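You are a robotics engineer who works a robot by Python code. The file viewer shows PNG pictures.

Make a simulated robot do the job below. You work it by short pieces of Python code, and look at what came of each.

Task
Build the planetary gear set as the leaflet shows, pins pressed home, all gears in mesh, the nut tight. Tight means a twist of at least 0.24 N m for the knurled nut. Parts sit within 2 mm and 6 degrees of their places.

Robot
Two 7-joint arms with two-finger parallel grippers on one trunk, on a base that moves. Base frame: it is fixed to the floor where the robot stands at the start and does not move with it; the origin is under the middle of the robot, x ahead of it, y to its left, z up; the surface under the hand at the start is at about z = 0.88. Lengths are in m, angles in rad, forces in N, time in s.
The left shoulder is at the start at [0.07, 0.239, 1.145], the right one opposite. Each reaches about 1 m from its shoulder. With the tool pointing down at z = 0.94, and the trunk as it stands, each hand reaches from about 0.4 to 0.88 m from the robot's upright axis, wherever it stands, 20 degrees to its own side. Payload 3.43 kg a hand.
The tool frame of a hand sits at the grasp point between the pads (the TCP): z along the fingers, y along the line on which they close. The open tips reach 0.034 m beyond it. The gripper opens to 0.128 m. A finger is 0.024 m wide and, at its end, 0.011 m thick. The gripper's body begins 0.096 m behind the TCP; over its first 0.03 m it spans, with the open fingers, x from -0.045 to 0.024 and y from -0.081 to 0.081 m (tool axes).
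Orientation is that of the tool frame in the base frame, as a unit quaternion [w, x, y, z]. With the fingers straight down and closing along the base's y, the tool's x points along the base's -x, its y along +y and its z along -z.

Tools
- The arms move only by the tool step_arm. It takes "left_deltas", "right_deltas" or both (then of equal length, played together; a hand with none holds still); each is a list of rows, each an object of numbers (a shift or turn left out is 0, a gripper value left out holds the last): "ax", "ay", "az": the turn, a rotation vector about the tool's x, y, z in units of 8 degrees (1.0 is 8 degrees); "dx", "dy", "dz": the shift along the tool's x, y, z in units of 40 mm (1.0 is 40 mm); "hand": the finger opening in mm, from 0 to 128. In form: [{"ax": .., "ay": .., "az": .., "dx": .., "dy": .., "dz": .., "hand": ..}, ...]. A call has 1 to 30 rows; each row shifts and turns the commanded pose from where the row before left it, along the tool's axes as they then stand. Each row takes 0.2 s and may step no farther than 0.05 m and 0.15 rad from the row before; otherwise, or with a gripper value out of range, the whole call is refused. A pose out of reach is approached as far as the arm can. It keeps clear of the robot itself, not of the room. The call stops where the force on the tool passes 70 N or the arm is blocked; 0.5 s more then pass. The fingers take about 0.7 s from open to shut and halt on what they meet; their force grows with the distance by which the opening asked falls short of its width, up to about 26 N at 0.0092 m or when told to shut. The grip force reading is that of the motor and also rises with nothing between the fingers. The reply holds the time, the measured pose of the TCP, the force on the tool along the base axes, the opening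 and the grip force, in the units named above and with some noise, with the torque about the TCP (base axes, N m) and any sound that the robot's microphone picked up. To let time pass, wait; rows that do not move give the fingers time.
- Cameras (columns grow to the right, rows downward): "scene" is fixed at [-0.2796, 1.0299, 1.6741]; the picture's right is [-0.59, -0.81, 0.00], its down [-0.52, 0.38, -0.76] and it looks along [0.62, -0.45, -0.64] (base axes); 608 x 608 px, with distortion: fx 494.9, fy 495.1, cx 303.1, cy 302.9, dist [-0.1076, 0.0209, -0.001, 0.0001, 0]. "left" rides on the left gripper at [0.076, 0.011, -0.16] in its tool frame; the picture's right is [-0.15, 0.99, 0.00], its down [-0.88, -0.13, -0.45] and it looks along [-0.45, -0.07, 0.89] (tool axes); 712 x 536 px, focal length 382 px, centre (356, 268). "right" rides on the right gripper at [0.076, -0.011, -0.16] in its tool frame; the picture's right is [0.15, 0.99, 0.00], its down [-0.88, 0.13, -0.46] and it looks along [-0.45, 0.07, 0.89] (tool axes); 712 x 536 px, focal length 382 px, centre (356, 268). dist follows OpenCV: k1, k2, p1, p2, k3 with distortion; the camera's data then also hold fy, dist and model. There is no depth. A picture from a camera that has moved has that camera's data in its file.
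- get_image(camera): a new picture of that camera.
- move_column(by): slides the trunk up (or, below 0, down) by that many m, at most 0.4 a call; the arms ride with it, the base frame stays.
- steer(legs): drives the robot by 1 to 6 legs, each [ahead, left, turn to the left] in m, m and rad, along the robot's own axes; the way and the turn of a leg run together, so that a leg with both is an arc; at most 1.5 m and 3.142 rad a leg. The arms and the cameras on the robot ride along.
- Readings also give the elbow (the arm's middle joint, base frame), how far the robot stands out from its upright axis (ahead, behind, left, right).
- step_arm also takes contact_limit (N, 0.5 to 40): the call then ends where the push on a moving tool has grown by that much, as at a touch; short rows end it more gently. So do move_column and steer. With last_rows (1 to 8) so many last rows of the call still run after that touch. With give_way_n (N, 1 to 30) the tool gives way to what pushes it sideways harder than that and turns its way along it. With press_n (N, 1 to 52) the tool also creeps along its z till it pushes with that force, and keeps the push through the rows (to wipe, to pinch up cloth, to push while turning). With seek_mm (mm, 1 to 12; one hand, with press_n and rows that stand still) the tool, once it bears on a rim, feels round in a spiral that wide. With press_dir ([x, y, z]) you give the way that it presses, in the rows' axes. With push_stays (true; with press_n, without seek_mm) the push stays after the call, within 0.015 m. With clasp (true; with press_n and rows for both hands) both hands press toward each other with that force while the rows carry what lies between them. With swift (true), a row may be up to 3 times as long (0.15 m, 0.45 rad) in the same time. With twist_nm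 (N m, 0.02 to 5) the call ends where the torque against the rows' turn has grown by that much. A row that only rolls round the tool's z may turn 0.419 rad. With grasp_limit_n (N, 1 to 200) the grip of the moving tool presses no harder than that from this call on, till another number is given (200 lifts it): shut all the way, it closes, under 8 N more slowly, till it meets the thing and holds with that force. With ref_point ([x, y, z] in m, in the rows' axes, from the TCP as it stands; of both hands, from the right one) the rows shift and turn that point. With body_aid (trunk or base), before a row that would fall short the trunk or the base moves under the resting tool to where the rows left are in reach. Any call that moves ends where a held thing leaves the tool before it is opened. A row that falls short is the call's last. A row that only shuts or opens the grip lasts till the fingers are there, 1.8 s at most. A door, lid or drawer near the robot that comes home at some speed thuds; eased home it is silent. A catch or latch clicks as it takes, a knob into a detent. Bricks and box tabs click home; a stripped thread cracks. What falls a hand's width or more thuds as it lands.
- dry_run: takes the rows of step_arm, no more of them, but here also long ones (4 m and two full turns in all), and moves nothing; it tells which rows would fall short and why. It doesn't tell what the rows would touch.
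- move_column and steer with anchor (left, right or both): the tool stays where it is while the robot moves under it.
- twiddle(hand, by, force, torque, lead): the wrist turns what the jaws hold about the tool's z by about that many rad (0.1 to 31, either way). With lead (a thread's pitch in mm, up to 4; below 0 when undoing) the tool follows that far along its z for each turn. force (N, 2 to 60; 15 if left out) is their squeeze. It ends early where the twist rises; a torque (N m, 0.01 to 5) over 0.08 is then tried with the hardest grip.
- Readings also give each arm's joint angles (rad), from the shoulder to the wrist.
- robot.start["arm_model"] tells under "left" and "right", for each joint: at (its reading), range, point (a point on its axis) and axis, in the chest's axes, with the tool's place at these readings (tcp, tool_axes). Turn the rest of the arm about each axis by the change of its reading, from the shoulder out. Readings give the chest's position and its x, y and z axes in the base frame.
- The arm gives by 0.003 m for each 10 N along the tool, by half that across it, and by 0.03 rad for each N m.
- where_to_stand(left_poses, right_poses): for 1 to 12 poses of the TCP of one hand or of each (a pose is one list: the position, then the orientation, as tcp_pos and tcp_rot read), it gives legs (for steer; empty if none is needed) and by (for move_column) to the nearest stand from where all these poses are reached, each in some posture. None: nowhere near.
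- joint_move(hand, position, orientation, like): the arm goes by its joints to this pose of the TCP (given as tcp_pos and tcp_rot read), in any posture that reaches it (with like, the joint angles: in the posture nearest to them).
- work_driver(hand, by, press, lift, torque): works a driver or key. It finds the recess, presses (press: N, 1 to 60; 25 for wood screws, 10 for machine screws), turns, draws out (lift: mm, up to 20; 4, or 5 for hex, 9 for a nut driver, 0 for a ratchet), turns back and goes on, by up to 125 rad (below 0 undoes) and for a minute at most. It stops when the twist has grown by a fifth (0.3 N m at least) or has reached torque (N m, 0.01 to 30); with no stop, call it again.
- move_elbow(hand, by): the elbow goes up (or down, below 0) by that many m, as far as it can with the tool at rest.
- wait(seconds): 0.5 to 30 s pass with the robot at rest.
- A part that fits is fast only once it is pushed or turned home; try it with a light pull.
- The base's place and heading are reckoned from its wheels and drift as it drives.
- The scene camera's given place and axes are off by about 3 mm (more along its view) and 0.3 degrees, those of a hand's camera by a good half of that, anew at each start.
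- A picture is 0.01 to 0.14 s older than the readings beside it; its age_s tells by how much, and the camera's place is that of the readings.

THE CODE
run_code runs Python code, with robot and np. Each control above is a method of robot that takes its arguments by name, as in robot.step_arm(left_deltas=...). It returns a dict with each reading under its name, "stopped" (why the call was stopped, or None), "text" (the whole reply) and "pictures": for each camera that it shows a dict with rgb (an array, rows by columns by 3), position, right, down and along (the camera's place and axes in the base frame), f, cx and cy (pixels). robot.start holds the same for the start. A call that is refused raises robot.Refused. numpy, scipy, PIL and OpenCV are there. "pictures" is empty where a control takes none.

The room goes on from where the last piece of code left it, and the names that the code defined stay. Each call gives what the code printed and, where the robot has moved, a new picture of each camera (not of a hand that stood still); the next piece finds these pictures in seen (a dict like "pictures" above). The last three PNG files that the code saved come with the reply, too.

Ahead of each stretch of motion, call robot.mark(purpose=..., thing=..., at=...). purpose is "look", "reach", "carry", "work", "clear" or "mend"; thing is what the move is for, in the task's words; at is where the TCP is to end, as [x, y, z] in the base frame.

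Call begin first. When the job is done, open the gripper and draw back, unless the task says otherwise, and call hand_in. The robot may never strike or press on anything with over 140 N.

Request:
begin()

```text
The code runs in /workdir/runs/start0.
time_s: 0.0
left_tcp_pos: [0.4605, 0.5009, 1.2473]
left_tcp_rot: [0.0, -0.001, 1.0, -0.001]
left_wrist_force: [0.2, -0.1, -0.2]
left_torque: [0.0, 0.0, -0.01]
left_opening: 0.1282
left_grip_force: 0.0
left_joint angles: [-0.12, 2.236, 0.396, 1.627, 2.251, -1.726, 0.29]
left_elbow: [0.1334, 0.5688, 1.4139]
right_tcp_pos: [0.3591, 0.0453, 1.1805]
right_tcp_rot: [-0.001, 0.001, 1.0, -0.001]
right_wrist_force: [-0.2, -1.0, 0.6]
right_torque: [0.0, -0.02, 0.0]
right_opening: 0.1279
right_grip_force: 0.0
right_joint angles: [2.285, 0.201, -1.515, 1.96, -0.85, 1.485, -1.393]
right_elbow: [0.3914, -0.2955, 1.4244]
trunk travel left (down, up): [-0.625, 0.315]
robot x, y, heading: [-0.0026, 0.0019, -0.0]
stands out: [0.508, 0.299, 0.654, 0.354]
chest position: [0.0024, 0.0016, 1.1436]
chest axes: [[1.0, 0.0, -0.0029], [0.0, 1.0, -0.0018], [0.0029, 0.0018, 1.0]]
at 0 s; pictures: scene, right, left
```

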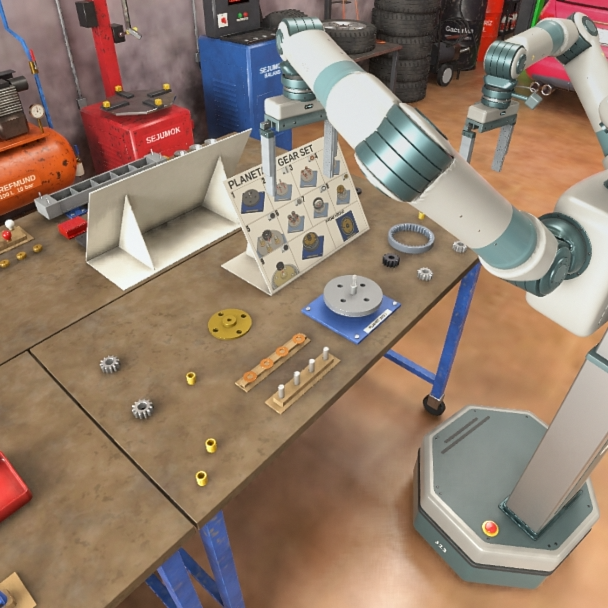

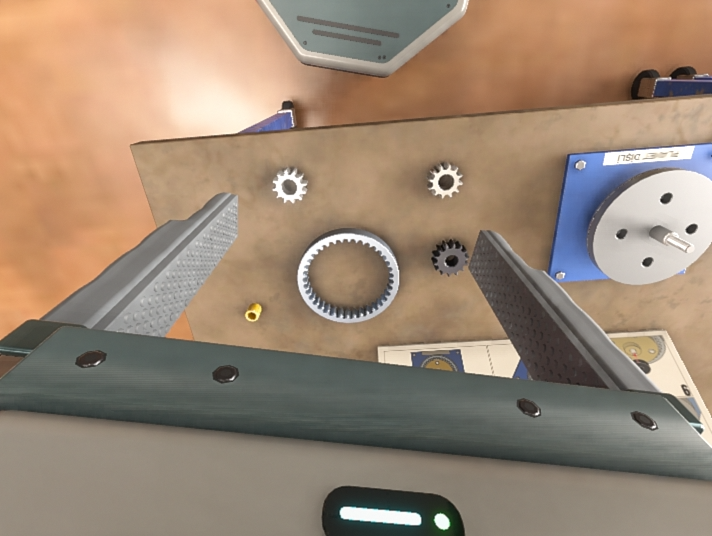

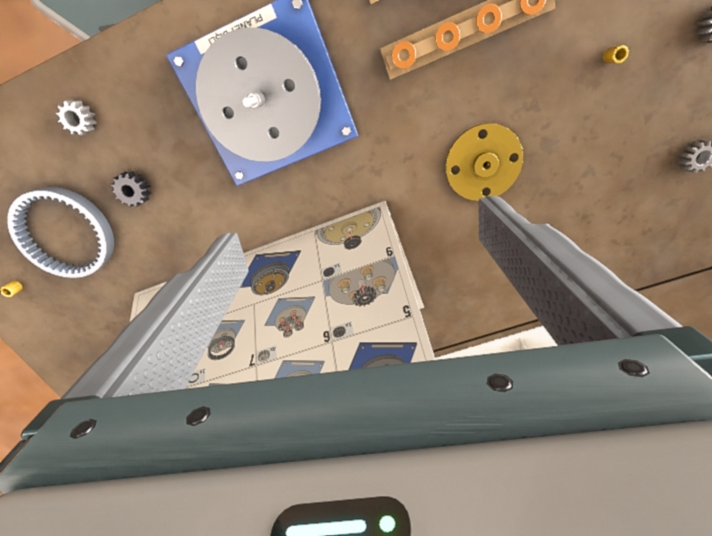

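```python
import numpy as np, cv2, os
from PIL import Image
print(robot.start.keys())
print(robot.start['text'][:3000] if 'text' in robot.start else '')
P=robot.start['pictures']
for k,v in P.items():
    print(k,{a:(b if a!='rgb' else b.shape) for a,b in v.items()})
def save(name,img,box=None,s=1):
    if box is not None:
        img=img[box[1]:box[3],box[0]:box[2]]
    img=cv2.resize(img,None,fx=s,fy=s,interpolation=cv2.INTER_CUBIC)
    Image.fromarray(img).save(name)
save('a.png',P['scene']['rgb'],(210,120,400,310),6)
save('b.png',P['scene']['rgb'],(80,200,480,500),3)
print(robot.start['arm_model'])
```

```text
dict_keys(['stopped', 'text', 'time_s', 'left_tcp_pos', 'left_tcp_rot', 'left_wrist_force', 'left_torque', 'left_opening', 'left_grip_force', 'left_joint angles', 'left_elbow', 'right_tcp_pos', 'right_tcp_rot', 'right_wrist_force', 'right_torque', 'right_opening', 'right_grip_force', 'right_joint angles', 'right_elbow', 'trunk travel left (down, up)', 'robot x, y, heading', 'stands out', 'chest position', 'chest axes', 'pictures', 'arm_model'])
time_s: 0.0
left_tcp_pos: [0.4605, 0.5009, 1.2473]
left_tcp_rot: [0.0, -0.001, 1.0, -0.001]
left_wrist_force: [0.2, -0.1, -0.2]
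left_torque: [0.0, 0.0, -0.01]
left_opening: 0.1282
left_grip_force: 0.0
left_joint angles: [-0.12, 2.236, 0.396, 1.627, 2.251, -1.726, 0.29]
left_elbow: [0.1334, 0.5688, 1.4139]
right_tcp_pos: [0.3591, 0.0453, 1.1805]
right_tcp_rot: [-0.001, 0.001, 1.0, -0.001]
right_wrist_force: [-0.2, -1.0, 0.6]
right_torque: [0.0, -0.02, 0.0]
right_opening: 0.1279
right_grip_force: 0.0
right_joint angles: [2.285, 0.201, -1.515, 1.96, -0.85, 1.485, -1.393]
right_elbow: [0.3914, -0.2955, 1.4244]
trunk travel left (down, up): [-0.625, 0.315]
robot x, y, heading: [-0.0026, 0.0019, -0.0]
stands out: [0.508, 0.299, 0.654, 0.354]
chest position: [0.0024, 0.0016, 1.1436]
chest axes: [[1.0, 0.0, -0.0029], [0.0, 1.0, -0.0018], [0.0029, 0.0018, 1.0]]
scene {'position': array([-0.2796,  1.0299,  1.6741]), 'right': array([-0.5886, -0.8084,  0.    ]), 'down': array([-0.5214,  0.3796, -0.7643]), 'along': array([ 0.6178, -0.4498, -0.6449]), 'f': 494.9, 'cx': 303.1, 'cy': 302.9, 'fy': 495.1, 'dist': array([-1.076e-01,  2.090e-02, -1.000e-03,  1.000e-04,  0.000e+00]), 'model': 'radial', 'age_s': 0.077, 'rgb': (608, 608, 3)}
right {'position': array([0.2834, 0.0343, 1.3417]), 'right': array([-0.1475,  0.989 , -0.0012]), 'down': array([0.881 , 0.1319, 0.4545]), 'along': array([ 0.4497,  0.066 , -0.8907]), 'f': 382.1, 'cx': 356.0, 'cy': 268.0, 'age_s': 0.017, 'rgb': (536, 712, 3)}
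left {'position': array([0.3834, 0.5137, 1.4087]), 'right': array([ 1.453e-01,  9.894e-01, -9.000e-04]), 'down': array([ 0.8812, -0.129 ,  0.4547]), 'along': array([ 0.4497, -0.0668, -0.8906]), 'f': 382.1, 'cx': 356.0, 'cy': 268.0, 'age_s': 0.034, 'rgb': (536, 712, 3)}
{'left': {'at': [-0.12095, 2.23559, 0.39706, 1.62612, 2.25078, -1.72631, 0.2892], 'range': [[-1.15192, 2.96706], [-0.40143, 2.56563], [-2.56563, 2.56563], [0.03491, 2.51327], [-2.86234, 2.86234], [-2.00713, 2.00713], [-3.00197, 3.00197]], 'point': [[0.0667, 0.1612, 0.0008], [0.0667, 0.2374, 0.001], [0.076, 0.3384, 0.0799], [0.1288, 0.5663, 0.2703], [0.2348, 0.5611, 0.3078], [0.4514, 0.4966, 0.3442], [0.4517, 0.4967, 0.2892]], 'axis': [[0.0, -1.0, -0.0018], [0.993, 0.0002, -0.1177], [-0.0726, -0.786, -0.614], [0.2985, 0.5703, -0.7653], [-0.9462, 0.2819, -0.159], [-0.285, -0.9585, -0.0037], [-0.005, -0.0024, 1.0]], 'slides': [False, False, False, False, False, False, False], 'tcp': [0.4526, 0.4972, 0.1082], 'tool_axes': [[-1.0, -0.0003, -0.005], [-0.0003, 1.0, 0.0024], [0.005, 0.0024, -1.0]]}, 'right': {'at': [2.28499, 0.20001, -1.5146, 1.96018, -0.8498, 1.48597, -1.3926], 'range': [[-1.15192, 2.96706], [-0.40143, 2.56563], [-2.56563, 2.56563], [0.03491, 2.51327], [-2.86234, 2.86234], [-2.00713, 2.00713], [-3.00197, 3.00197]], 'point': [[0.0667, -0.1653, 0.0003], [0.0667, -0.2415, 0.0001], [0.1616, -0.2672, 0.0829], [0.3868, -0.2952, 0.2816], [0.3915, -0.1835, 0.2943], [0.3512, 0.041, 0.2753], [0.3514, 0.0412, 0.2203]], 'axis': [[0.0, -1.0, -0.0018], [0.6572, 0.0014, -0.7537], [0.7386, -0.1999, 0.6438], [-0.6646, -0.0564, 0.745], [-0.1762, 0.9809, -0.0829], [-0.9842, -0.1772, -0.0053], [0.0049, 0.0027, -1.0]], 'slides': [False, False, False, False, False, False, False], 'tcp': [0.3523, 0.0417, 0.0393], 'tool_axes':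 [[-1.0, 0.0, -0.0049], [0.0, 1.0, 0.0027], [0.0049, 0.0027, -1.0]]}}
at 0 s; pictures: a.png, b.png
```

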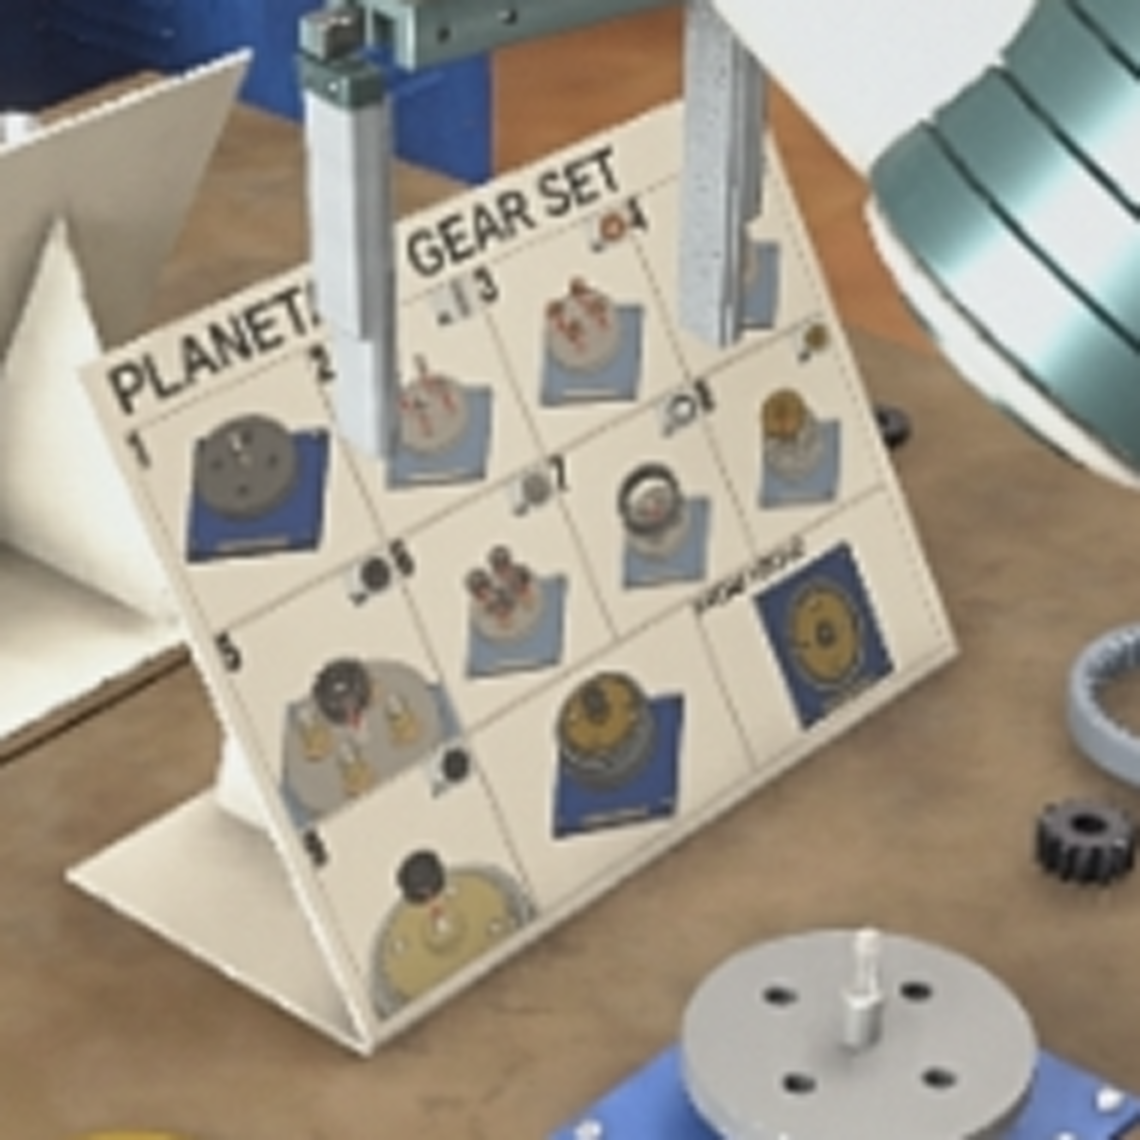

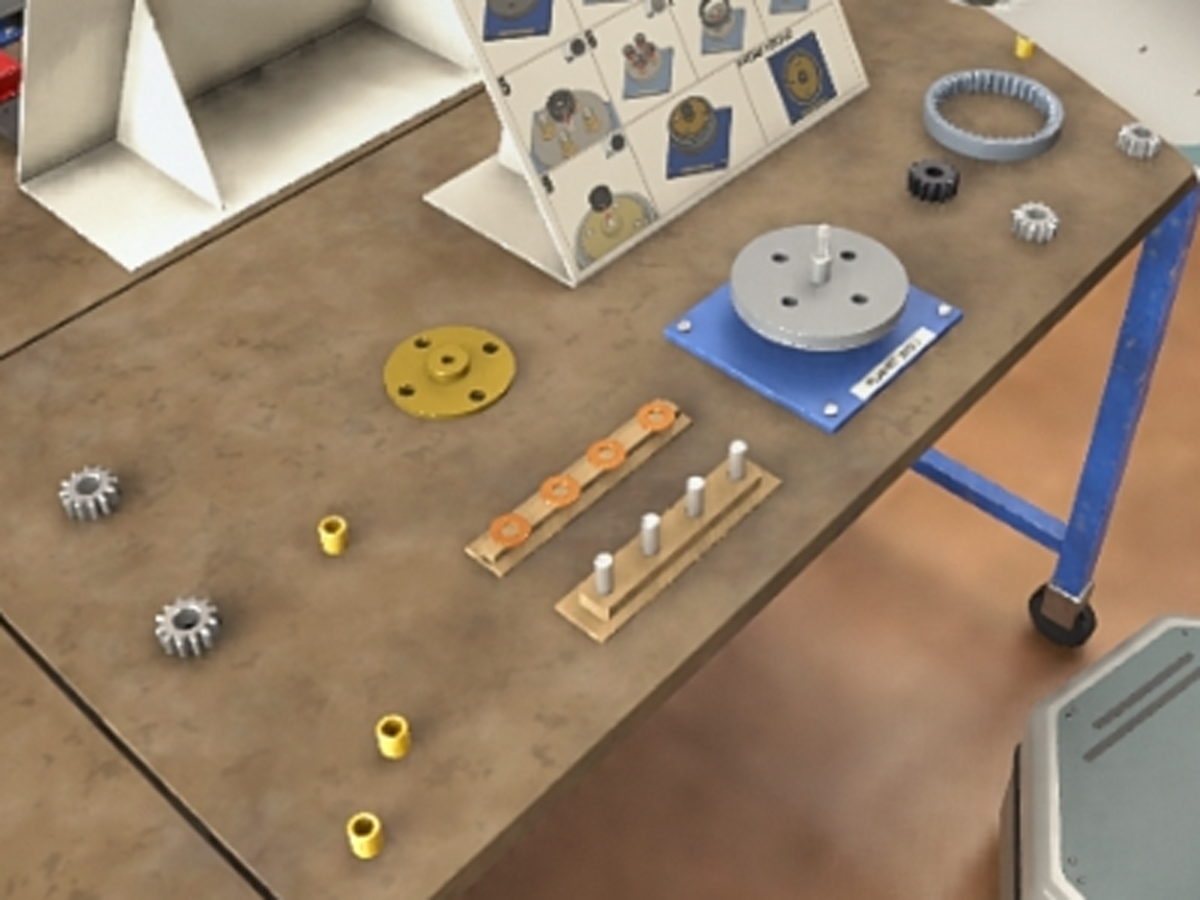

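```python
def avg(cam,n=6):
    ims=[]
    for i in range(n):
        r=robot.get_image(camera=cam)
        ims.append(r['pictures'][cam]['rgb'].astype(np.float32))
    p=dict(r['pictures'][cam]); p['rgb']=np.clip(np.mean(ims,0),0,255).astype(np.uint8)
    return p
S0=avg('scene'); L0=avg('left'); R0=avg('right')
r=robot.get_image(camera='scene'); print(r['text'])
save('a.png',np.rot90(L0['rgb'],2).copy(),(712-440,536-400,712-120,536-190),4)
save('b.png',L0['rgb'],(0,0,712,300),2)
save('c.png',R0['rgb'],(200,100,712,400),3)
```

```text
taken
at 0 s; pictures: a.png, b.png, c.png
```

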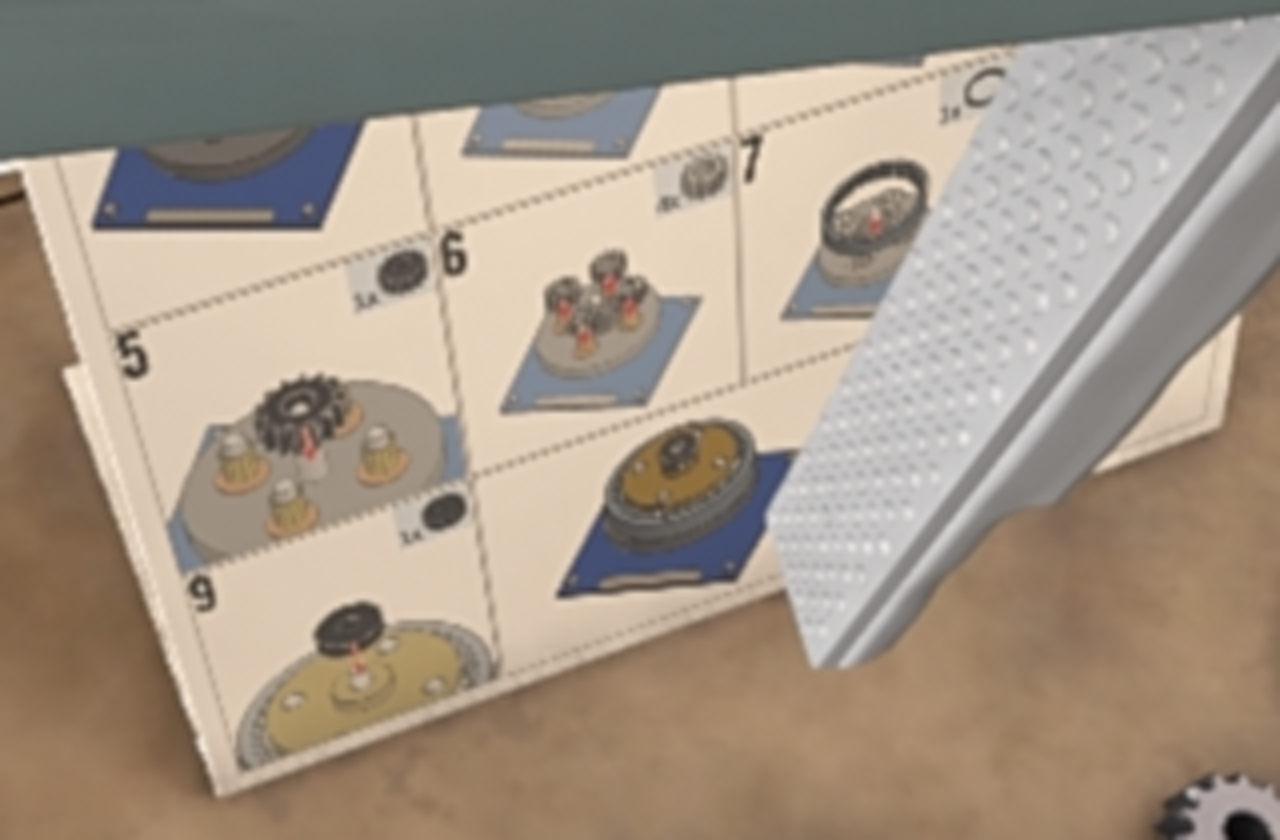

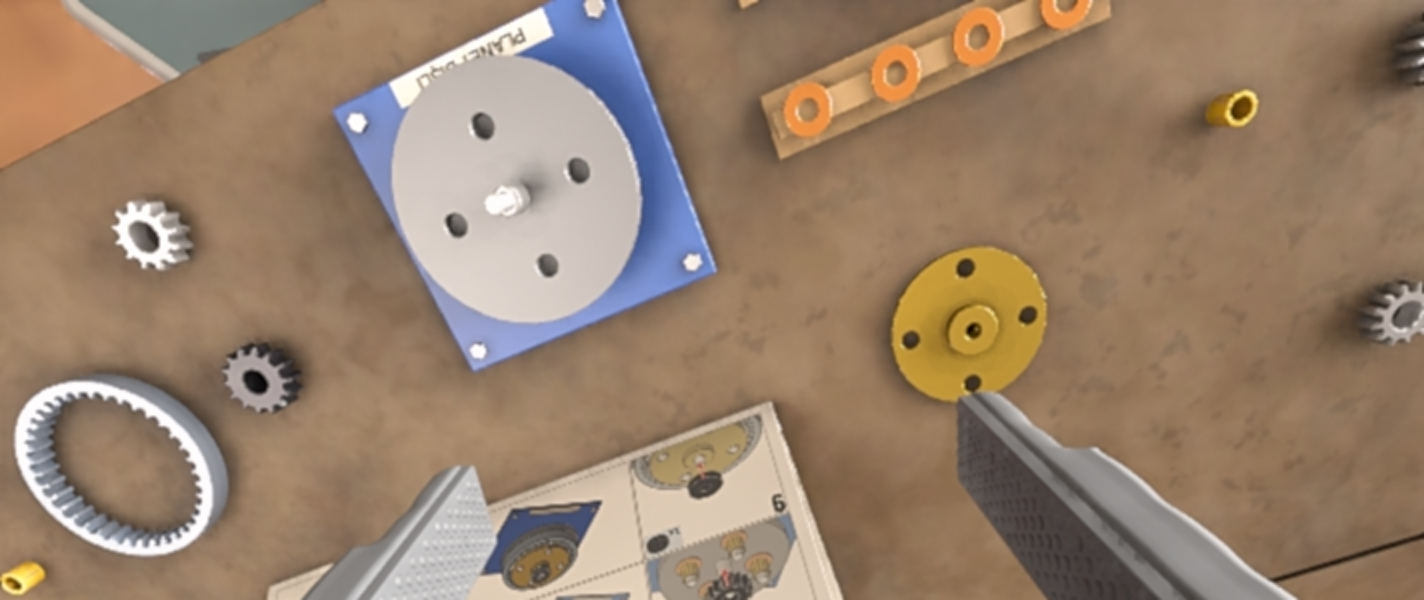

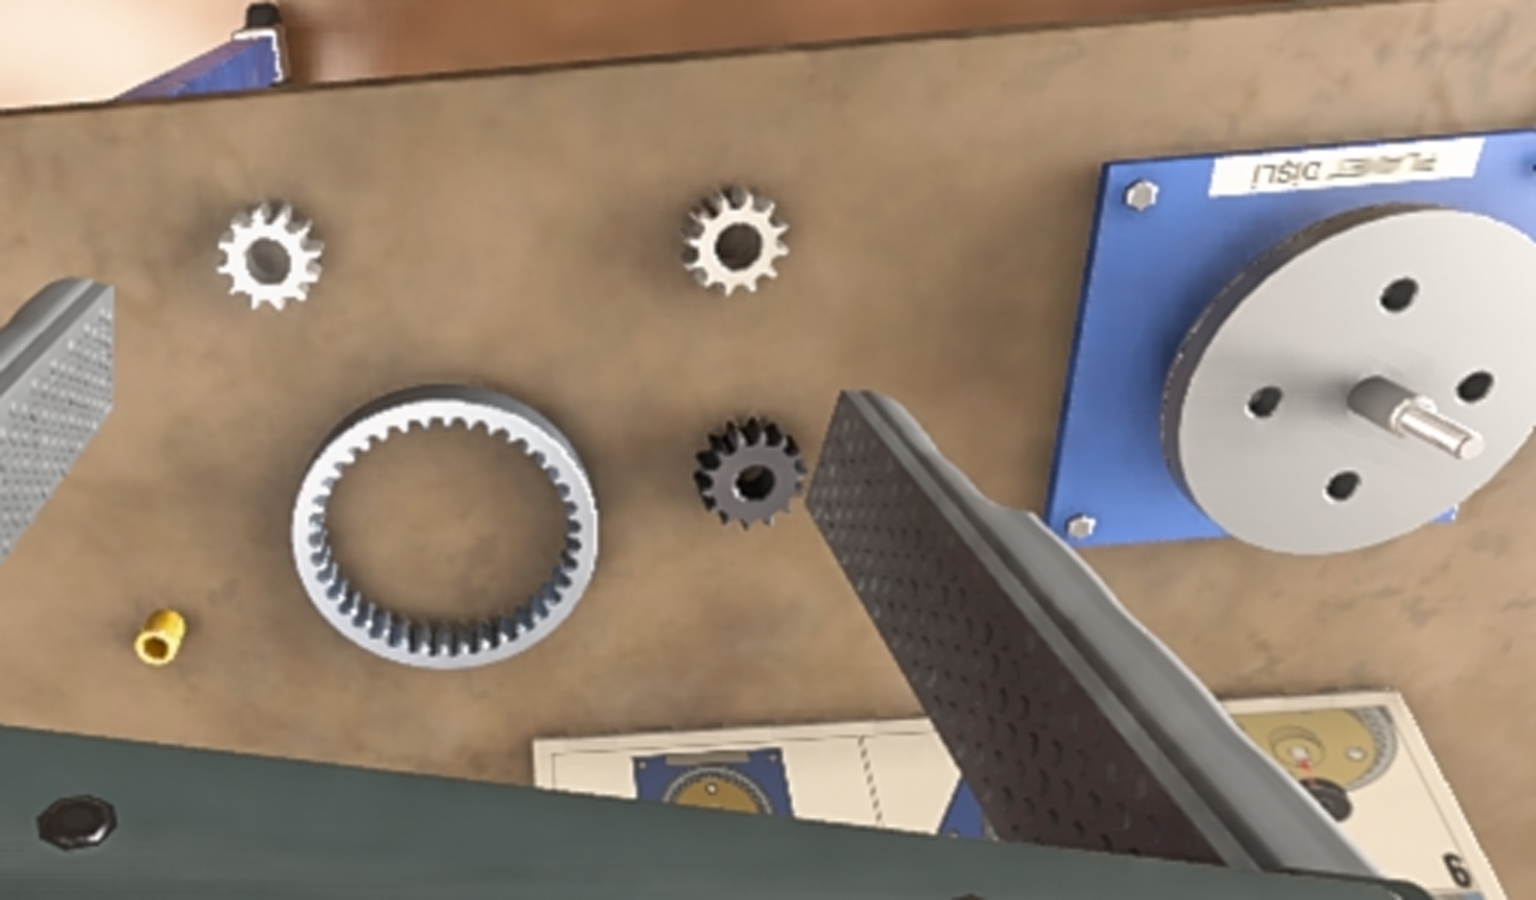

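```python
from scipy.spatial.transform import Rotation as Rot
from scipy.optimize import least_squares
def ray(p,u,v):
    if 'dist' in p and p['dist'] is not None:
        K=np.array([[p['f'],0,p['cx']],[0,p.get('fy',p['f']),p['cy']],[0,0,1]])
        x,y=cv2.undistortPoints(np.array([[[u,v]]],dtype=np.float64),K,np.array(p['dist']))[0,0]
    else:
        x=(u-p['cx'])/p['f']; y=(v-p['cy'])/p['f']
    d=x*np.array(p['right'])+y*np.array(p['down'])+np.array(p['along'])
    return np.array(p['position']),d/np.linalg.norm(d)
def proj(p,X):
    X=np.atleast_2d(X)-np.array(p['position'])
    c=np.stack([X@p['right'],X@p['down'],X@p['along']],1)
    x=c[:,0]/c[:,2]; y=c[:,1]/c[:,2]
    if 'dist' in p and p['dist'] is not None:
        k1,k2,p1,p2,k3=p['dist']; r2=x*x+y*y
        g=1+k1*r2+k2*r2*r2+k3*r2**3
        x,y=x*g+2*p1*x*y+p2*(r2+2*x*x), y*g+p1*(r2+2*y*y)+2*p2*x*y
    return np.stack([p['f']*x+p['cx'],p.get('fy',p['f'])*y+p['cy']],1)
def onz(p,u,v,z):
    o,d=ray(p,u,v); return o+d*(z-o[2])/d[2]
def tri(obs):
    A=np.zeros((3,3));b=np.zeros(3)
    for p,u,v in obs:
        o,d=ray(p,u,v); M=np.eye(3)-np.outer(d,d); A+=M;b+=M@o
    X=np.linalg.solve(A,b)
    return X,[np.round(proj(p,X)[0]-[u,v],1) for p,u,v in obs]
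np.set_printoptions(precision=4,suppress=True,linewidth=150)
def sb(u,v): return (S0,80+(u+.5)/3-.5,200+(v+.5)/3-.5)
def lb(u,v): return (L0,(u+.5)/2-.5,(v+.5)/2-.5)
def rb(u,v): return (R0,200+(u+.5)/3-.5,100+(v+.5)/3-.5)
feat={
'hole_near':[sb(859,298),lb(482,125),rb(1399,295)],
'hole_left':[sb(789,301),lb(578,171),rb(1475,386)],
'hole_far':[sb(780,258),lb(547,265),rb(1343,486)],
'hole_right':[sb(848,255),lb(456,225),rb(1265,401)],
'shaft_top':[sb(823,229),lb(493,206),rb(1468,444)],
'plate_nr':[sb(963,314),lb(333,112),rb(1106,163)],
'plate_nl':[sb(836,428),],
'plate_fl':[sb(665,332),lb(717,270)],
'plate_fr':[lb(473,371),rb(1045,549)],
'sun':[sb(934,172),lb(254,382),rb(754,482)],
'planetA':[sb(1037,212),lb(143,236),rb(738,245)],
'planetB':[sb(1141,133),rb(268,260)],
'ring':[sb(995,101),lb(113,466),rb(446,534)],
'bushR':[sb(1025,40),lb(13,584),rb(156,648)],
'cover':[sb(447,360),lb(974,330)],
'w1':[sb(657,415),lb(807,109)],
'w2':[sb(606,453),lb(896,72)],
'w3':[sb(561,490),lb(978,36)],
'bushL1':[sb(332,524),lb(1241,106)],
'planetC':[sb(89,486),lb(1407,314)],
'leaf_l':[sb(574,286),lb(771,403),rb(1397,692)],
'leaf_r':[sb(870,87),lb(268,588),rb(533,740)],
}
for k,o in feat.items():
    if len(o)>1: print(k,*tri(o))
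```

```text
hole_near [0.3541 0.3881 0.9338] [array([-0.6,  0.4]), array([-1.8, -0.4]), array([0.4, 0.2])]
hole_left [0.3835 0.4349 0.9338] [array([-0.7,  0.4]), array([-1.9, -0.8]), array([0.3, 0.6])]
hole_far [0.43   0.4058 0.9338] [array([-0.7,  0.2]), array([-1.6, -0.6]), array([0.2, 0.2])]
hole_right [0.4008 0.3588 0.9335] [array([-0.7,  0.3]), array([-1.9, -0.8]), array([0.1, 0.3])]
shaft_top [0.3923 0.3964 0.9818] [array([-0.6,  0.3]), array([-1.7, -1.5]), array([-0.4,  1. ])]
plate_nr [0.3304 0.2898 0.8854] [array([-0.8,  0.1]), array([-1.5, -1.5]), array([-0.6,  0.3])]
plate_fl [0.4529 0.5043 0.89  ] [array([-0.8, -0.1]), array([-1.3, -0.9])]
plate_fr [0.4961 0.3297 0.8873] [array([-0. ,  0.1]), array([ 0.1, -0.1])]
sun [0.4769 0.1849 0.9019] [array([-0.8,  0.1]), array([-1.5, -1.1]), array([-0.4,  0.2])]
planetA [0.3794 0.153  0.9004] [array([-0.9,  0.4]), array([-2.4, -1.1]), array([-0.4,  0.3])]
planetB [ 0.4105 -0.027   0.8997] [array([-0.5, -0.2]), array([-0.4, -1.3])]
ring [0.5209 0.0599 0.9054] [array([-0.4,  1.3]), array([-3.3,  0.5]), array([0.6, 1.3])]
bushR [ 0.6013 -0.0666  0.8986] [array([-0.9, -0.4]), array([-0.7, -1.1]), array([-0.8, -0.6])]
cover [0.5141 0.6671 0.9012] [array([-0.1, -0. ]), array([-0. , -0.1])]
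w1 [0.3714 0.5697 0.8985] [array([-0.5, -0. ]), array([-0.8, -0.6])]
w2 [0.3608 0.6222 0.8984] [array([-0.3, -0. ]), array([-0.3, -0.3])]
w3 [0.3499 0.6685 0.8977] [array([-0.3, -0. ]), array([-0.5, -0.4])]
bushL1 [0.4076 0.8172 0.9056] [array([0.4, 0.2]), array([0.7, 0.5])]
planetC [0.5448 0.9444 0.9029] [array([0.3, 0.3]), array([0.7, 0.5])]
leaf_l [0.5476 0.5292 0.8868] [array([-0.5,  0.1]), array([-1.1, -0.5]), array([0.3, 0.3])]
leaf_r [0.6379 0.1179 0.8879] [array([-1.1, -0.1]), array([-1.5, -1.4]), array([-0.6,  0.3])]
at 0 s; pictures: none, as the robot has not moved
```

```python
for k,(u,v,z) in {'pin1':(738,444,0.925),'pin2':(696,481,0.925),'pin3':(652,518,0.925),'pin4':(603,558,0.925),'w4':(510,529,0.898),'bushL2':(393,724,0.904),'bushL3':(364,822,0.904),'planetD':(186,620,0.902),'rack_a':(556,607,0.886),'rack_b':(601,640,0.886),'rack_c':(780,481,0.886),'edge1':(430,898,0.883),'edge2':(1195,172,0.883)}.items():
    print(k,onz(*sb(u,v),z))
print('nut',onz(S0,358.3,190.5,0.893))
print('leaflet top', [onz(S0,210+80/6,120+370/6,z) for z in (1.05,1.1,1.12,1.15)])
save('a.png',S0['rgb'],(255,325,355,420),11)
save('b.png',S0['rgb'],(330,170,470,290),8)
save('c.png',S0['rgb'],(305,255,405,350),11)
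```

```text
pin1 [0.2908 0.5554 0.925 ]
pin2 [0.2796 0.6008 0.925 ]
pin3 [0.2698 0.6451 0.925 ]
pin4 [0.2602 0.6914 0.925 ]
w4 [0.339  0.7168 0.898 ]
bushL2 [0.2408 0.8603 0.904 ]
bushL3 [0.191  0.9064 0.904 ]
planetD [0.3919 0.9334 0.902 ]
rack_a [0.2714 0.7232 0.886 ]
rack_b [0.2311 0.7142 0.886 ]
rack_c [0.2728 0.5293 0.886 ]
edge1 [0.1384 0.8951 0.883 ]
edge2 [ 0.3495 -0.0401  0.883 ]
nut [ 0.8345 -0.0118  0.893 ]
leaflet top [array([0.8728, 0.4661, 1.05  ]), array([0.7805, 0.5113, 1.1   ]), array([0.7435, 0.5293, 1.12  ]), array([0.6881, 0.5564, 1.15  ])]
at 0 s; pictures: a.png, b.png, c.png
```

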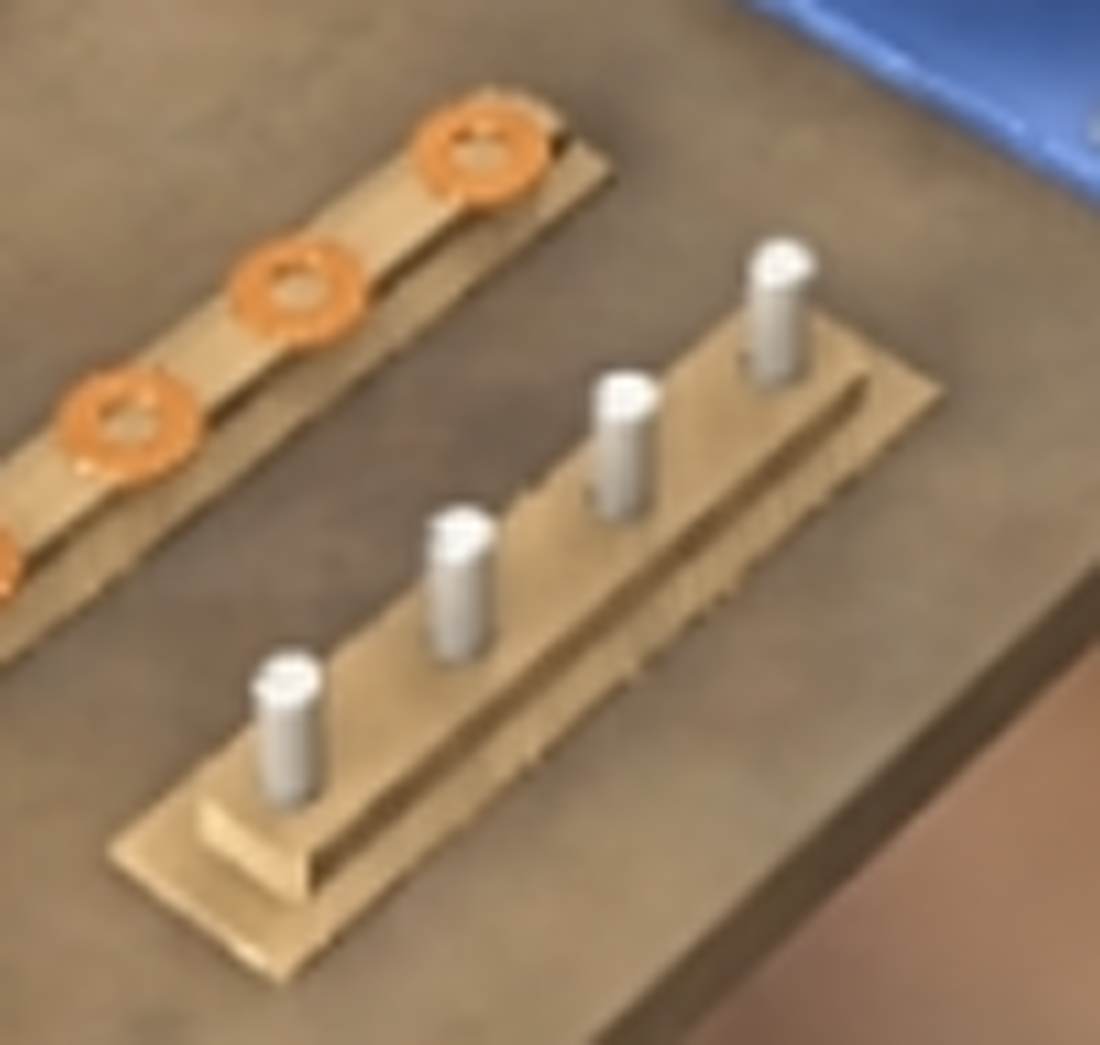

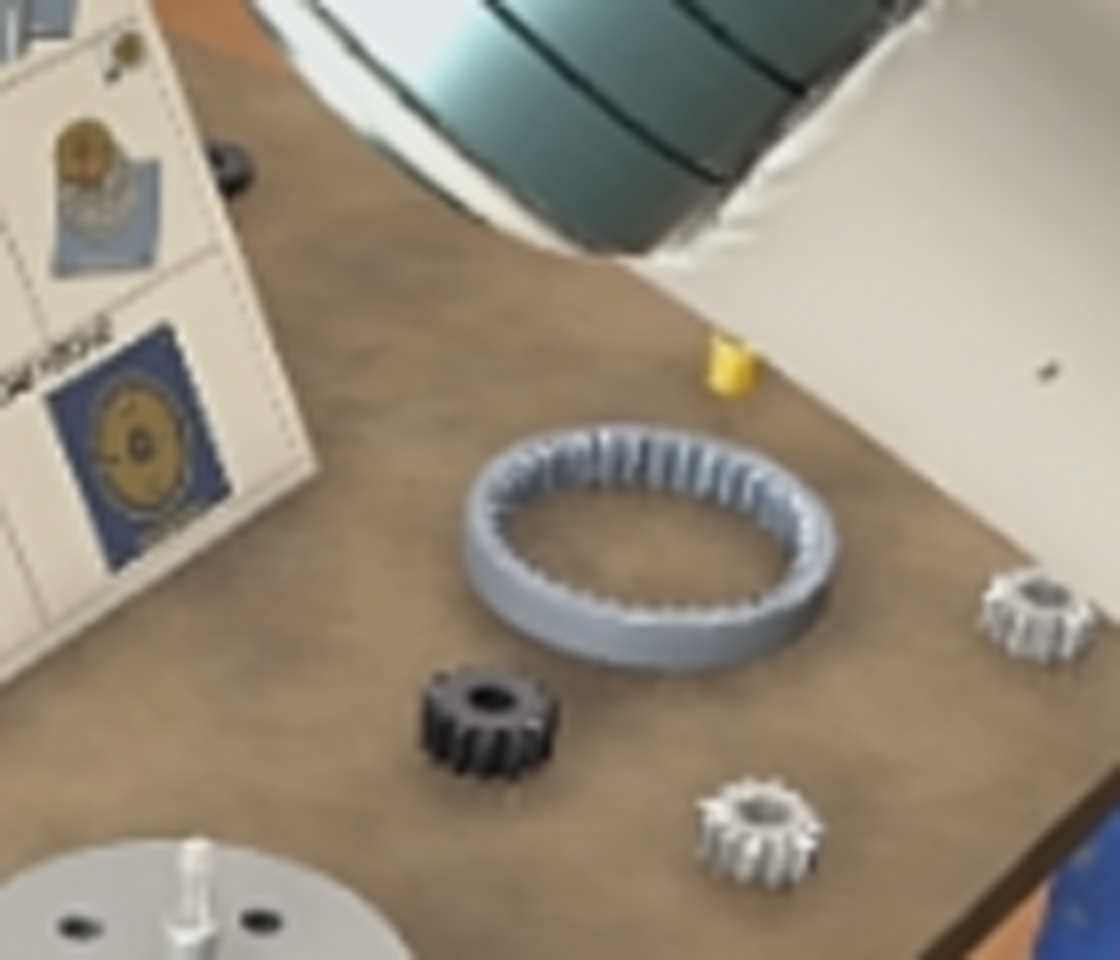

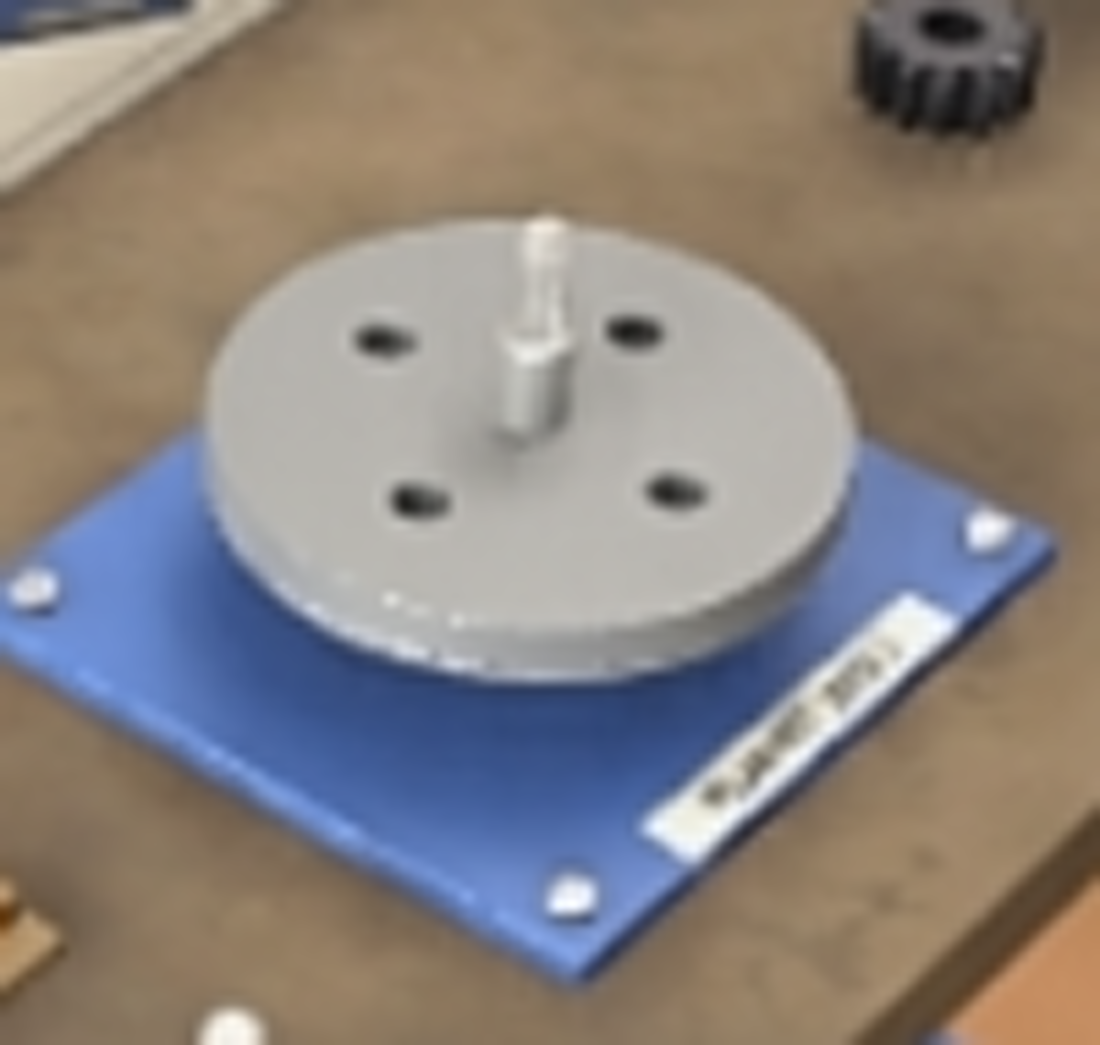

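```python
R00=np.diag([-1.,1,-1])
def Rz(a): return Rot.from_euler('z',a).as_matrix()
def Rdown(yaw): return Rz(yaw)@R00
def q2R(q): return Rot.from_quat([q[1],q[2],q[3],q[0]]).as_matrix()
def R2q(R):
    q=Rot.from_matrix(R).as_quat(); return [float(q[3]),float(q[0]),float(q[1]),float(q[2])]
def pose(p,yaw): return [float(a) for a in p]+R2q(Rdown(yaw))
th=np.radians(12.7)
Lp=[pose([0.392,0.397,0.97],th),pose([0.545,0.944,0.92],th),pose([0.191,0.906,0.92],th),pose([0.29,0.555,0.93],th),pose([0.354,0.388,0.97],th)]
Rp=[pose([0.392,0.397,0.97],th),pose([0.835,-0.012,0.92],th),pose([0.41,-0.027,0.92],th),pose([0.379,0.153,0.92],th)]
r=robot.where_to_stand(left_poses=Lp,right_poses=Rp); print(r['text'])
AM=robot.start['arm_model']
def fk(hand,q):
    m=AM[hand]; R=np.eye(3); t=np.zeros(3); pts=[]
    for i in range(7):
        a=np.array(m['axis'][i]); a/=np.linalg.norm(a); p=np.array(m['point'][i])
        pts.append(R@p+t)
        Ri=Rot.from_rotvec(a*(q[i]-m['at'][i])).as_matrix()
        t=t+R@(p-Ri@p); R=R@Ri
    return R@np.array(m['tcp'])+t, R@np.array(m['tool_axes']).T, pts
for h in('left','right'):
    P_=np.array(AM[h]['point']); print(h,np.linalg.norm(P_[3]-P_[1]),np.linalg.norm(P_[5]-P_[3]),np.linalg.norm(fk(h,[0,0.5,0,0.035,0,0,0])[2][5]-fk(h,[0,0.5,0,0.035,0,0,0])[2][1]))
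    print(max(np.linalg.norm(fk(h,[0,0.5,0,e,0,0,0])[2][5]-fk(h,[0,0.5,0,e,0,0,0])[2][1]) for e in np.linspace(0.035,1,20)))
```

```text
legs: [[0.15, 0.225, 0.0], [0.0, 0.0, 0.262]]
by: 0.3
left 0.42959761405296465 0.33821599607351516 0.7660205582782151
0.7677899387743379
right 0.42963932548126926 0.33813827053440726 0.7659828775994745
0.767759503123193
at 0 s; pictures: scene
```

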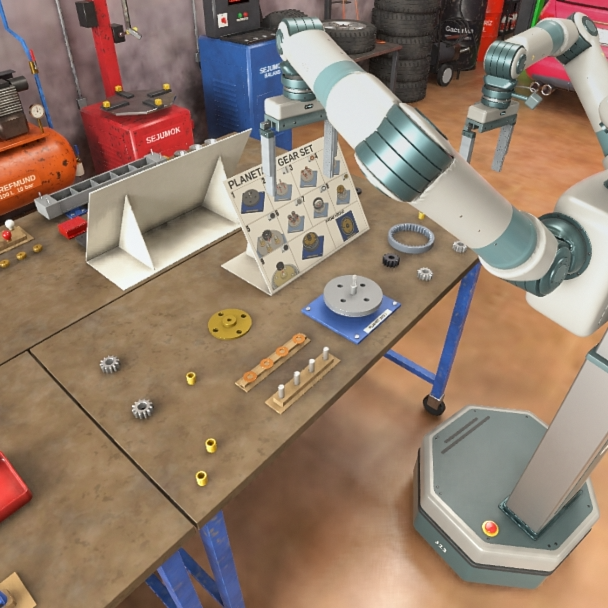

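```python
C0=np.array([0.392,0.397])
def T2B(a,b): return C0+Rz(th)[:2,:2]@np.array([a,b])
def row_between(p0,R0_,p1,R1_,hand=None):
    d=R0_.T@(np.array(p1)-np.array(p0))/0.04
    a=Rot.from_matrix(R0_.T@R1_).as_rotvec()/np.radians(8)
    r=dict(dx=float(d[0]),dy=float(d[1]),dz=float(d[2]),ax=float(a[0]),ay=float(a[1]),az=float(a[2]))
    if hand is not None: r['hand']=float(hand)
    return r
ST=dict(robot.start)
def test(stand,hd,hand,targets):
    p=np.array(ST[hand+'_tcp_pos']);R=q2R(ST[hand+'_tcp_rot']); rows=[]
    for X,yaw in targets:
        Xr=Rz(-hd)@(np.array(X)-np.array([stand[0],stand[1],0])); Rr=Rdown(yaw-hd)
        rows.append(row_between(p,R,Xr,Rr)); p,R=Xr,Rr
    r=robot.dry_run(**{hand+'_deltas':rows}); return r['text']
stand=T2B(-0.44,-0.08); print(stand)
A=[0.392,0.397,0.98]
print(test(stand,th,'left',[([0.29,0.555,0.94],th),([0.354,0.388,0.98],th),([0.40,0.358,0.98],th),([0.26,0.69,0.94],th),([0.191,0.906,0.92],th),([0.545,0.944,0.92],th),(A,th)]))
print(test(stand,th,'left',[([0.29,0.555,0.94],th-1.57),([0.354,0.388,0.98],th-1.57),([0.40,0.358,0.98],th-1.57),([0.34,0.717,0.93],th-1.57),([0.545,0.944,0.92],th-1.57),(A,th-1.57)]))
print(test(stand,th,'right',[([0.379,0.153,0.92],th),(A,th),([0.41,-0.027,0.92],th),([0.354,0.388,0.98],th),([0.6,-0.067,0.92],th),([0.835,-0.012,0.92],th),(A,th)]))
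print(test(stand,th,'right',[([0.379,0.153,0.92],th+1.57),(A,th+1.57),([0.41,-0.027,0.92],th+1.57),([0.354,0.388,0.98],th+1.57),([0.6,-0.067,0.92],th+1.57),([0.835,-0.012,0.92],th+1.57),(A,th+1.57)]))
```

```text
[-0.0196  0.2222]
left hand would fall short: row 1, 2, 3, 4, 7 (row 1: joint 4 at its end (1 is at the shoulder); short by 0.018 m and 0.0 rad; another posture of the arm reaches the last pose; with body_aid the robot looks for a place from which the rows are in reach)
left hand would fall short: row 1, 2, 3, 4, 6 (row 1: joint 4 at its end (1 is at the shoulder); short by 0.013 m and 0.052 rad; another posture of the arm reaches the last pose; with body_aid the robot looks for a place from which the rows are in reach)
right hand would fall short: row 3, 4 (row 3: joint 4 at its end (1 is at the shoulder); short by 0.071 m and 0.0 rad; another posture of the arm reaches the last pose; with body_aid the robot looks for a place from which the rows are in reach)
right hand would fall short: row 3, 4, 5, 6, 7 (row 3: joint 4, 6, 7 at its end (1 is at the shoulder); short by 0.15 m and 0.0 rad; another posture of the arm reaches the last pose; with body_aid the robot looks for a place from which the rows are in reach)
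at 0 s; pictures: scene
```

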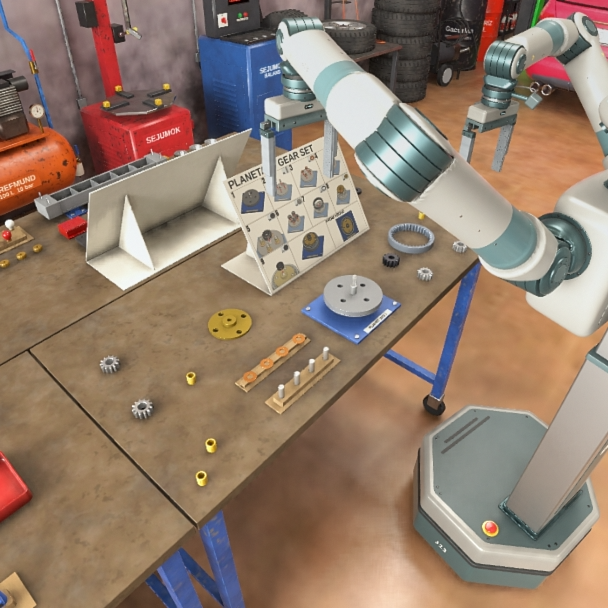

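```python
for e in (1.627,2.0,2.3,2.4,2.513):
    pts=fk('left',[0,0.5,0,e,0,0,0])[2]; print(e,np.linalg.norm(pts[5]-pts[1]))
def test2(a,b,up,hand,targets,hd=th):
    return test(T2B(a,b),hd,hand,[(np.array(X)-[0,0,up],y) for X,y in targets])
for a,b,up in [(-0.44,-0.08,0.15),(-0.50,-0.05,0.0),(-0.50,-0.05,0.1),(-0.55,0,0.0)]:
    print('---',a,b,up)
    print(test2(a,b,up,'left',[([0.29,0.555,0.94],th),([0.354,0.388,0.98],th),([0.40,0.358,0.98],th),([0.26,0.69,0.94],th),([0.191,0.906,0.92],th),(A,th),([0.545,0.944,0.92],th),(A,th)]))
    print(test2(a,b,up,'right',[([0.379,0.153,0.92],th),(A,th),([0.41,-0.027,0.92],th),([0.354,0.388,0.98],th),([0.6,-0.067,0.92],th),(A,th),([0.835,-0.012,0.92],th),(A,th)]))
```

```text
1.627 0.5767864054519896
2.0 0.4745358015865964
2.3 0.3813335720757809
2.4 0.3486416528624572
2.513 0.31101304885044095
--- -0.44 -0.08 0.15
left hand would fall short: row 2, 3, 4, 6, 7, 8 (row 2: joint 1, 2 at its end (1 is at the shoulder); short by 0.138 m and 0.0 rad; another posture of the arm reaches the last pose; with body_aid the robot looks for a place from which the rows are in reach)
every row is in reach
--- -0.5 -0.05 0.0
left hand would fall short: row 2, 3, 4, 6, 7, 8 (row 2: joint 1, 2 at its end (1 is at the shoulder); short by 0.075 m and 0.0 rad; another posture of the arm reaches the last pose; with body_aid the robot looks for a place from which the rows are in reach)
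right hand would fall short: row 7, 8 (row 7: joint 7 at its end (1 is at the shoulder); short by 0.063 m and 0.0 rad; another posture of the arm reaches the last pose; with body_aid the robot looks for a place from which the rows are in reach)
--- -0.5 -0.05 0.1
left hand would fall short: row 2, 3, 4, 6, 7, 8 (row 2: joint 1, 2 at its end (1 is at the shoulder); short by 0.124 m and 0.0 rad; another posture of the arm reaches the last pose; with body_aid the robot looks for a place from which the rows are in reach)
right hand would fall short: row 7, 8 (row 7: joint 7 at its end (1 is at the shoulder); short by 0.068 m and 0.0 rad; another posture of the arm reaches the last pose; with body_aid the robot looks for a place from which the rows are in reach)
--- -0.55 0 0.0
left hand would fall short: row 2, 3, 4, 6, 7, 8 (row 2: joint 1, 2 at its end (1 is at the shoulder); short by 0.137 m and 0.0 rad; another posture of the arm reaches the last pose; with body_aid the robot looks for a place from which the rows are in reach)
right hand would fall short: row 7, 8 (row 7: joint 7 at its end (1 is at the shoulder); short by 0.14 m and 0.0 rad; another posture of the arm reaches the last pose; with body_aid the robot looks for a place from which the rows are in reach)
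at 0 s; pictures: scene
```

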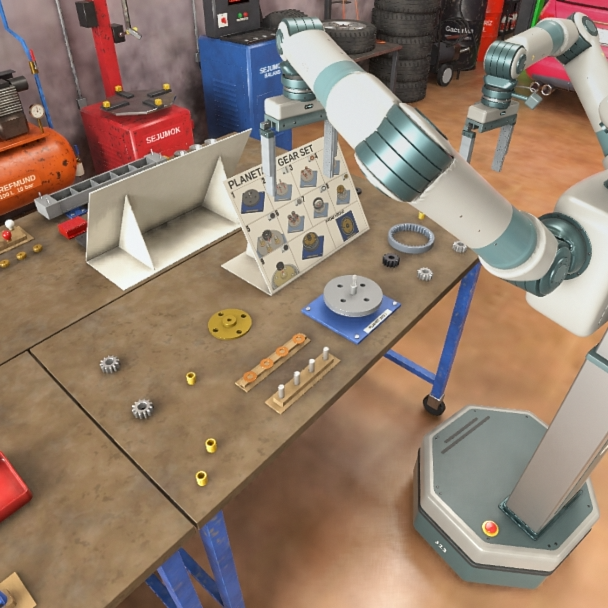

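```python
def B2T(X): return Rz(-th)[:2,:2]@(np.array(X[:2])-C0)
Lt={'pin1':[0.291,0.555,0.94],'pin1h':[0.291,0.555,1.02],'pin2':[0.28,0.6,0.98],'hn':[0.354,0.388,1.0],'pC':[0.545,0.944,0.92],'b3':[0.191,0.906,0.92]}
Rt={'pA':[0.379,0.153,0.92],'pAh':[0.379,0.153,1.0],'pB':[0.41,-0.027,0.95],'nut':[0.835,-0.012,0.92],'hn':[0.354,0.388,1.0],'hl':[0.383,0.435,1.0]}
res=[]
for a in np.arange(-0.52,-0.42,0.01):
  for b in np.arange(-0.2,0.1,0.01):
    for h in np.radians(np.arange(-10,40,2.5)):
      for up in (0,0.1):
        s=T2B(a,b); m=[]
        for T,sg in((Lt,1),(Rt,-1)):
            sh=np.array([s[0],s[1],1.144+up])+Rz(h)@[0.067,0.239*sg,0]
            for k,X in T.items():
                d=np.linalg.norm(np.array(X)+[0,0,0.236]-sh); m.append(min(d-0.311,(0.768-d)*1.5))
        res.append((min(m),a,b,np.degrees(h),up))
res.sort(reverse=True)
for r_ in res[:8]: print(np.round(r_,3))
print([np.round(r_,3) for r_ in res if r_[4]==0][:8])
```

```text
[ 0.02 -0.46 -0.09 12.5   0.  ]
[ 0.019 -0.46  -0.1   12.5    0.   ]
[ 0.016 -0.46  -0.08  12.5    0.   ]
[ 0.016 -0.46  -0.08  15.     0.   ]
[ 0.015 -0.46  -0.08  15.     0.1  ]
[ 0.014 -0.46  -0.07  15.     0.   ]
[ 0.014 -0.46  -0.07  15.     0.1  ]
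[ 0.014 -0.46  -0.12  10.     0.   ]
[array([ 0.02, -0.46, -0.09, 12.5 ,  0.  ]), array([ 0.019, -0.46 , -0.1  , 12.5  ,  0.   ]), array([ 0.016, -0.46 , -0.08 , 12.5  ,  0.   ]), array([ 0.016, -0.46 , -0.08 , 15.   ,  0.   ]), array([ 0.014, -0.46 , -0.07 , 15.   ,  0.   ]), array([ 0.014, -0.46 , -0.12 , 10.   ,  0.   ]), array([ 0.014, -0.46 , -0.11 , 12.5  ,  0.   ]), array([ 0.013, -0.46 , -0.09 , 15.   ,  0.   ])]
at 0 s; pictures: none, as the robot has not moved
```

```python
stand=T2B(-0.48,0.0)
d=stand-np.array([-0.0026,0.0019])
v=Rz(-th/2)[:2,:2]@d/np.sinc(th/2/np.pi)
hl=Rz(th)@np.array([0.463,0.499,1.247])+[stand[0],stand[1],0]
robot.mark(purpose='reach',thing='pins',at=[float(x) for x in hl])
r=robot.steer(legs=[[float(v[0]),float(v[1]),float(th)]]); print(r['text']); ST=r
```

```text
time_s: 2.9
left_tcp_pos: [0.2646, 0.8787, 1.2478]
left_tcp_rot: [-0.001, -0.107, 0.994, -0.001]
left_wrist_force: [-0.2, -0.4, 0.0]
left_torque: [0.01, 0.02, 0.0]
left_opening: 0.1282
left_grip_force: 0.1
left_joint angles: [-0.122, 2.236, 0.398, 1.627, 2.251, -1.726, 0.29]
left_elbow: [-0.0675, 0.8766, 1.4151]
right_tcp_pos: [0.2661, 0.4124, 1.1813]
right_tcp_rot: [-0.001, -0.108, 0.994, -0.001]
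right_wrist_force: [-0.9, 0.0, -0.6]
right_torque: [0.02, -0.02, 0.01]
right_opening: 0.1279
right_grip_force: 0.1
right_joint angles: [2.285, 0.201, -1.515, 1.96, -0.848, 1.487, -1.395]
right_elbow: [0.3685, 0.0883, 1.4274]
trunk travel left (down, up): [-0.625, 0.315]
robot x, y, heading: [-0.0802, 0.2921, 0.217]
stands out: [0.509, 0.299, 0.653, 0.355]
chest position: [-0.0729, 0.2936, 1.1442]
chest axes: [[0.9767, 0.2146, -0.003], [-0.2146, 0.9767, -0.0013], [0.0026, 0.0019, 1.0]]
at 3 s; pictures: scene, right, left
```

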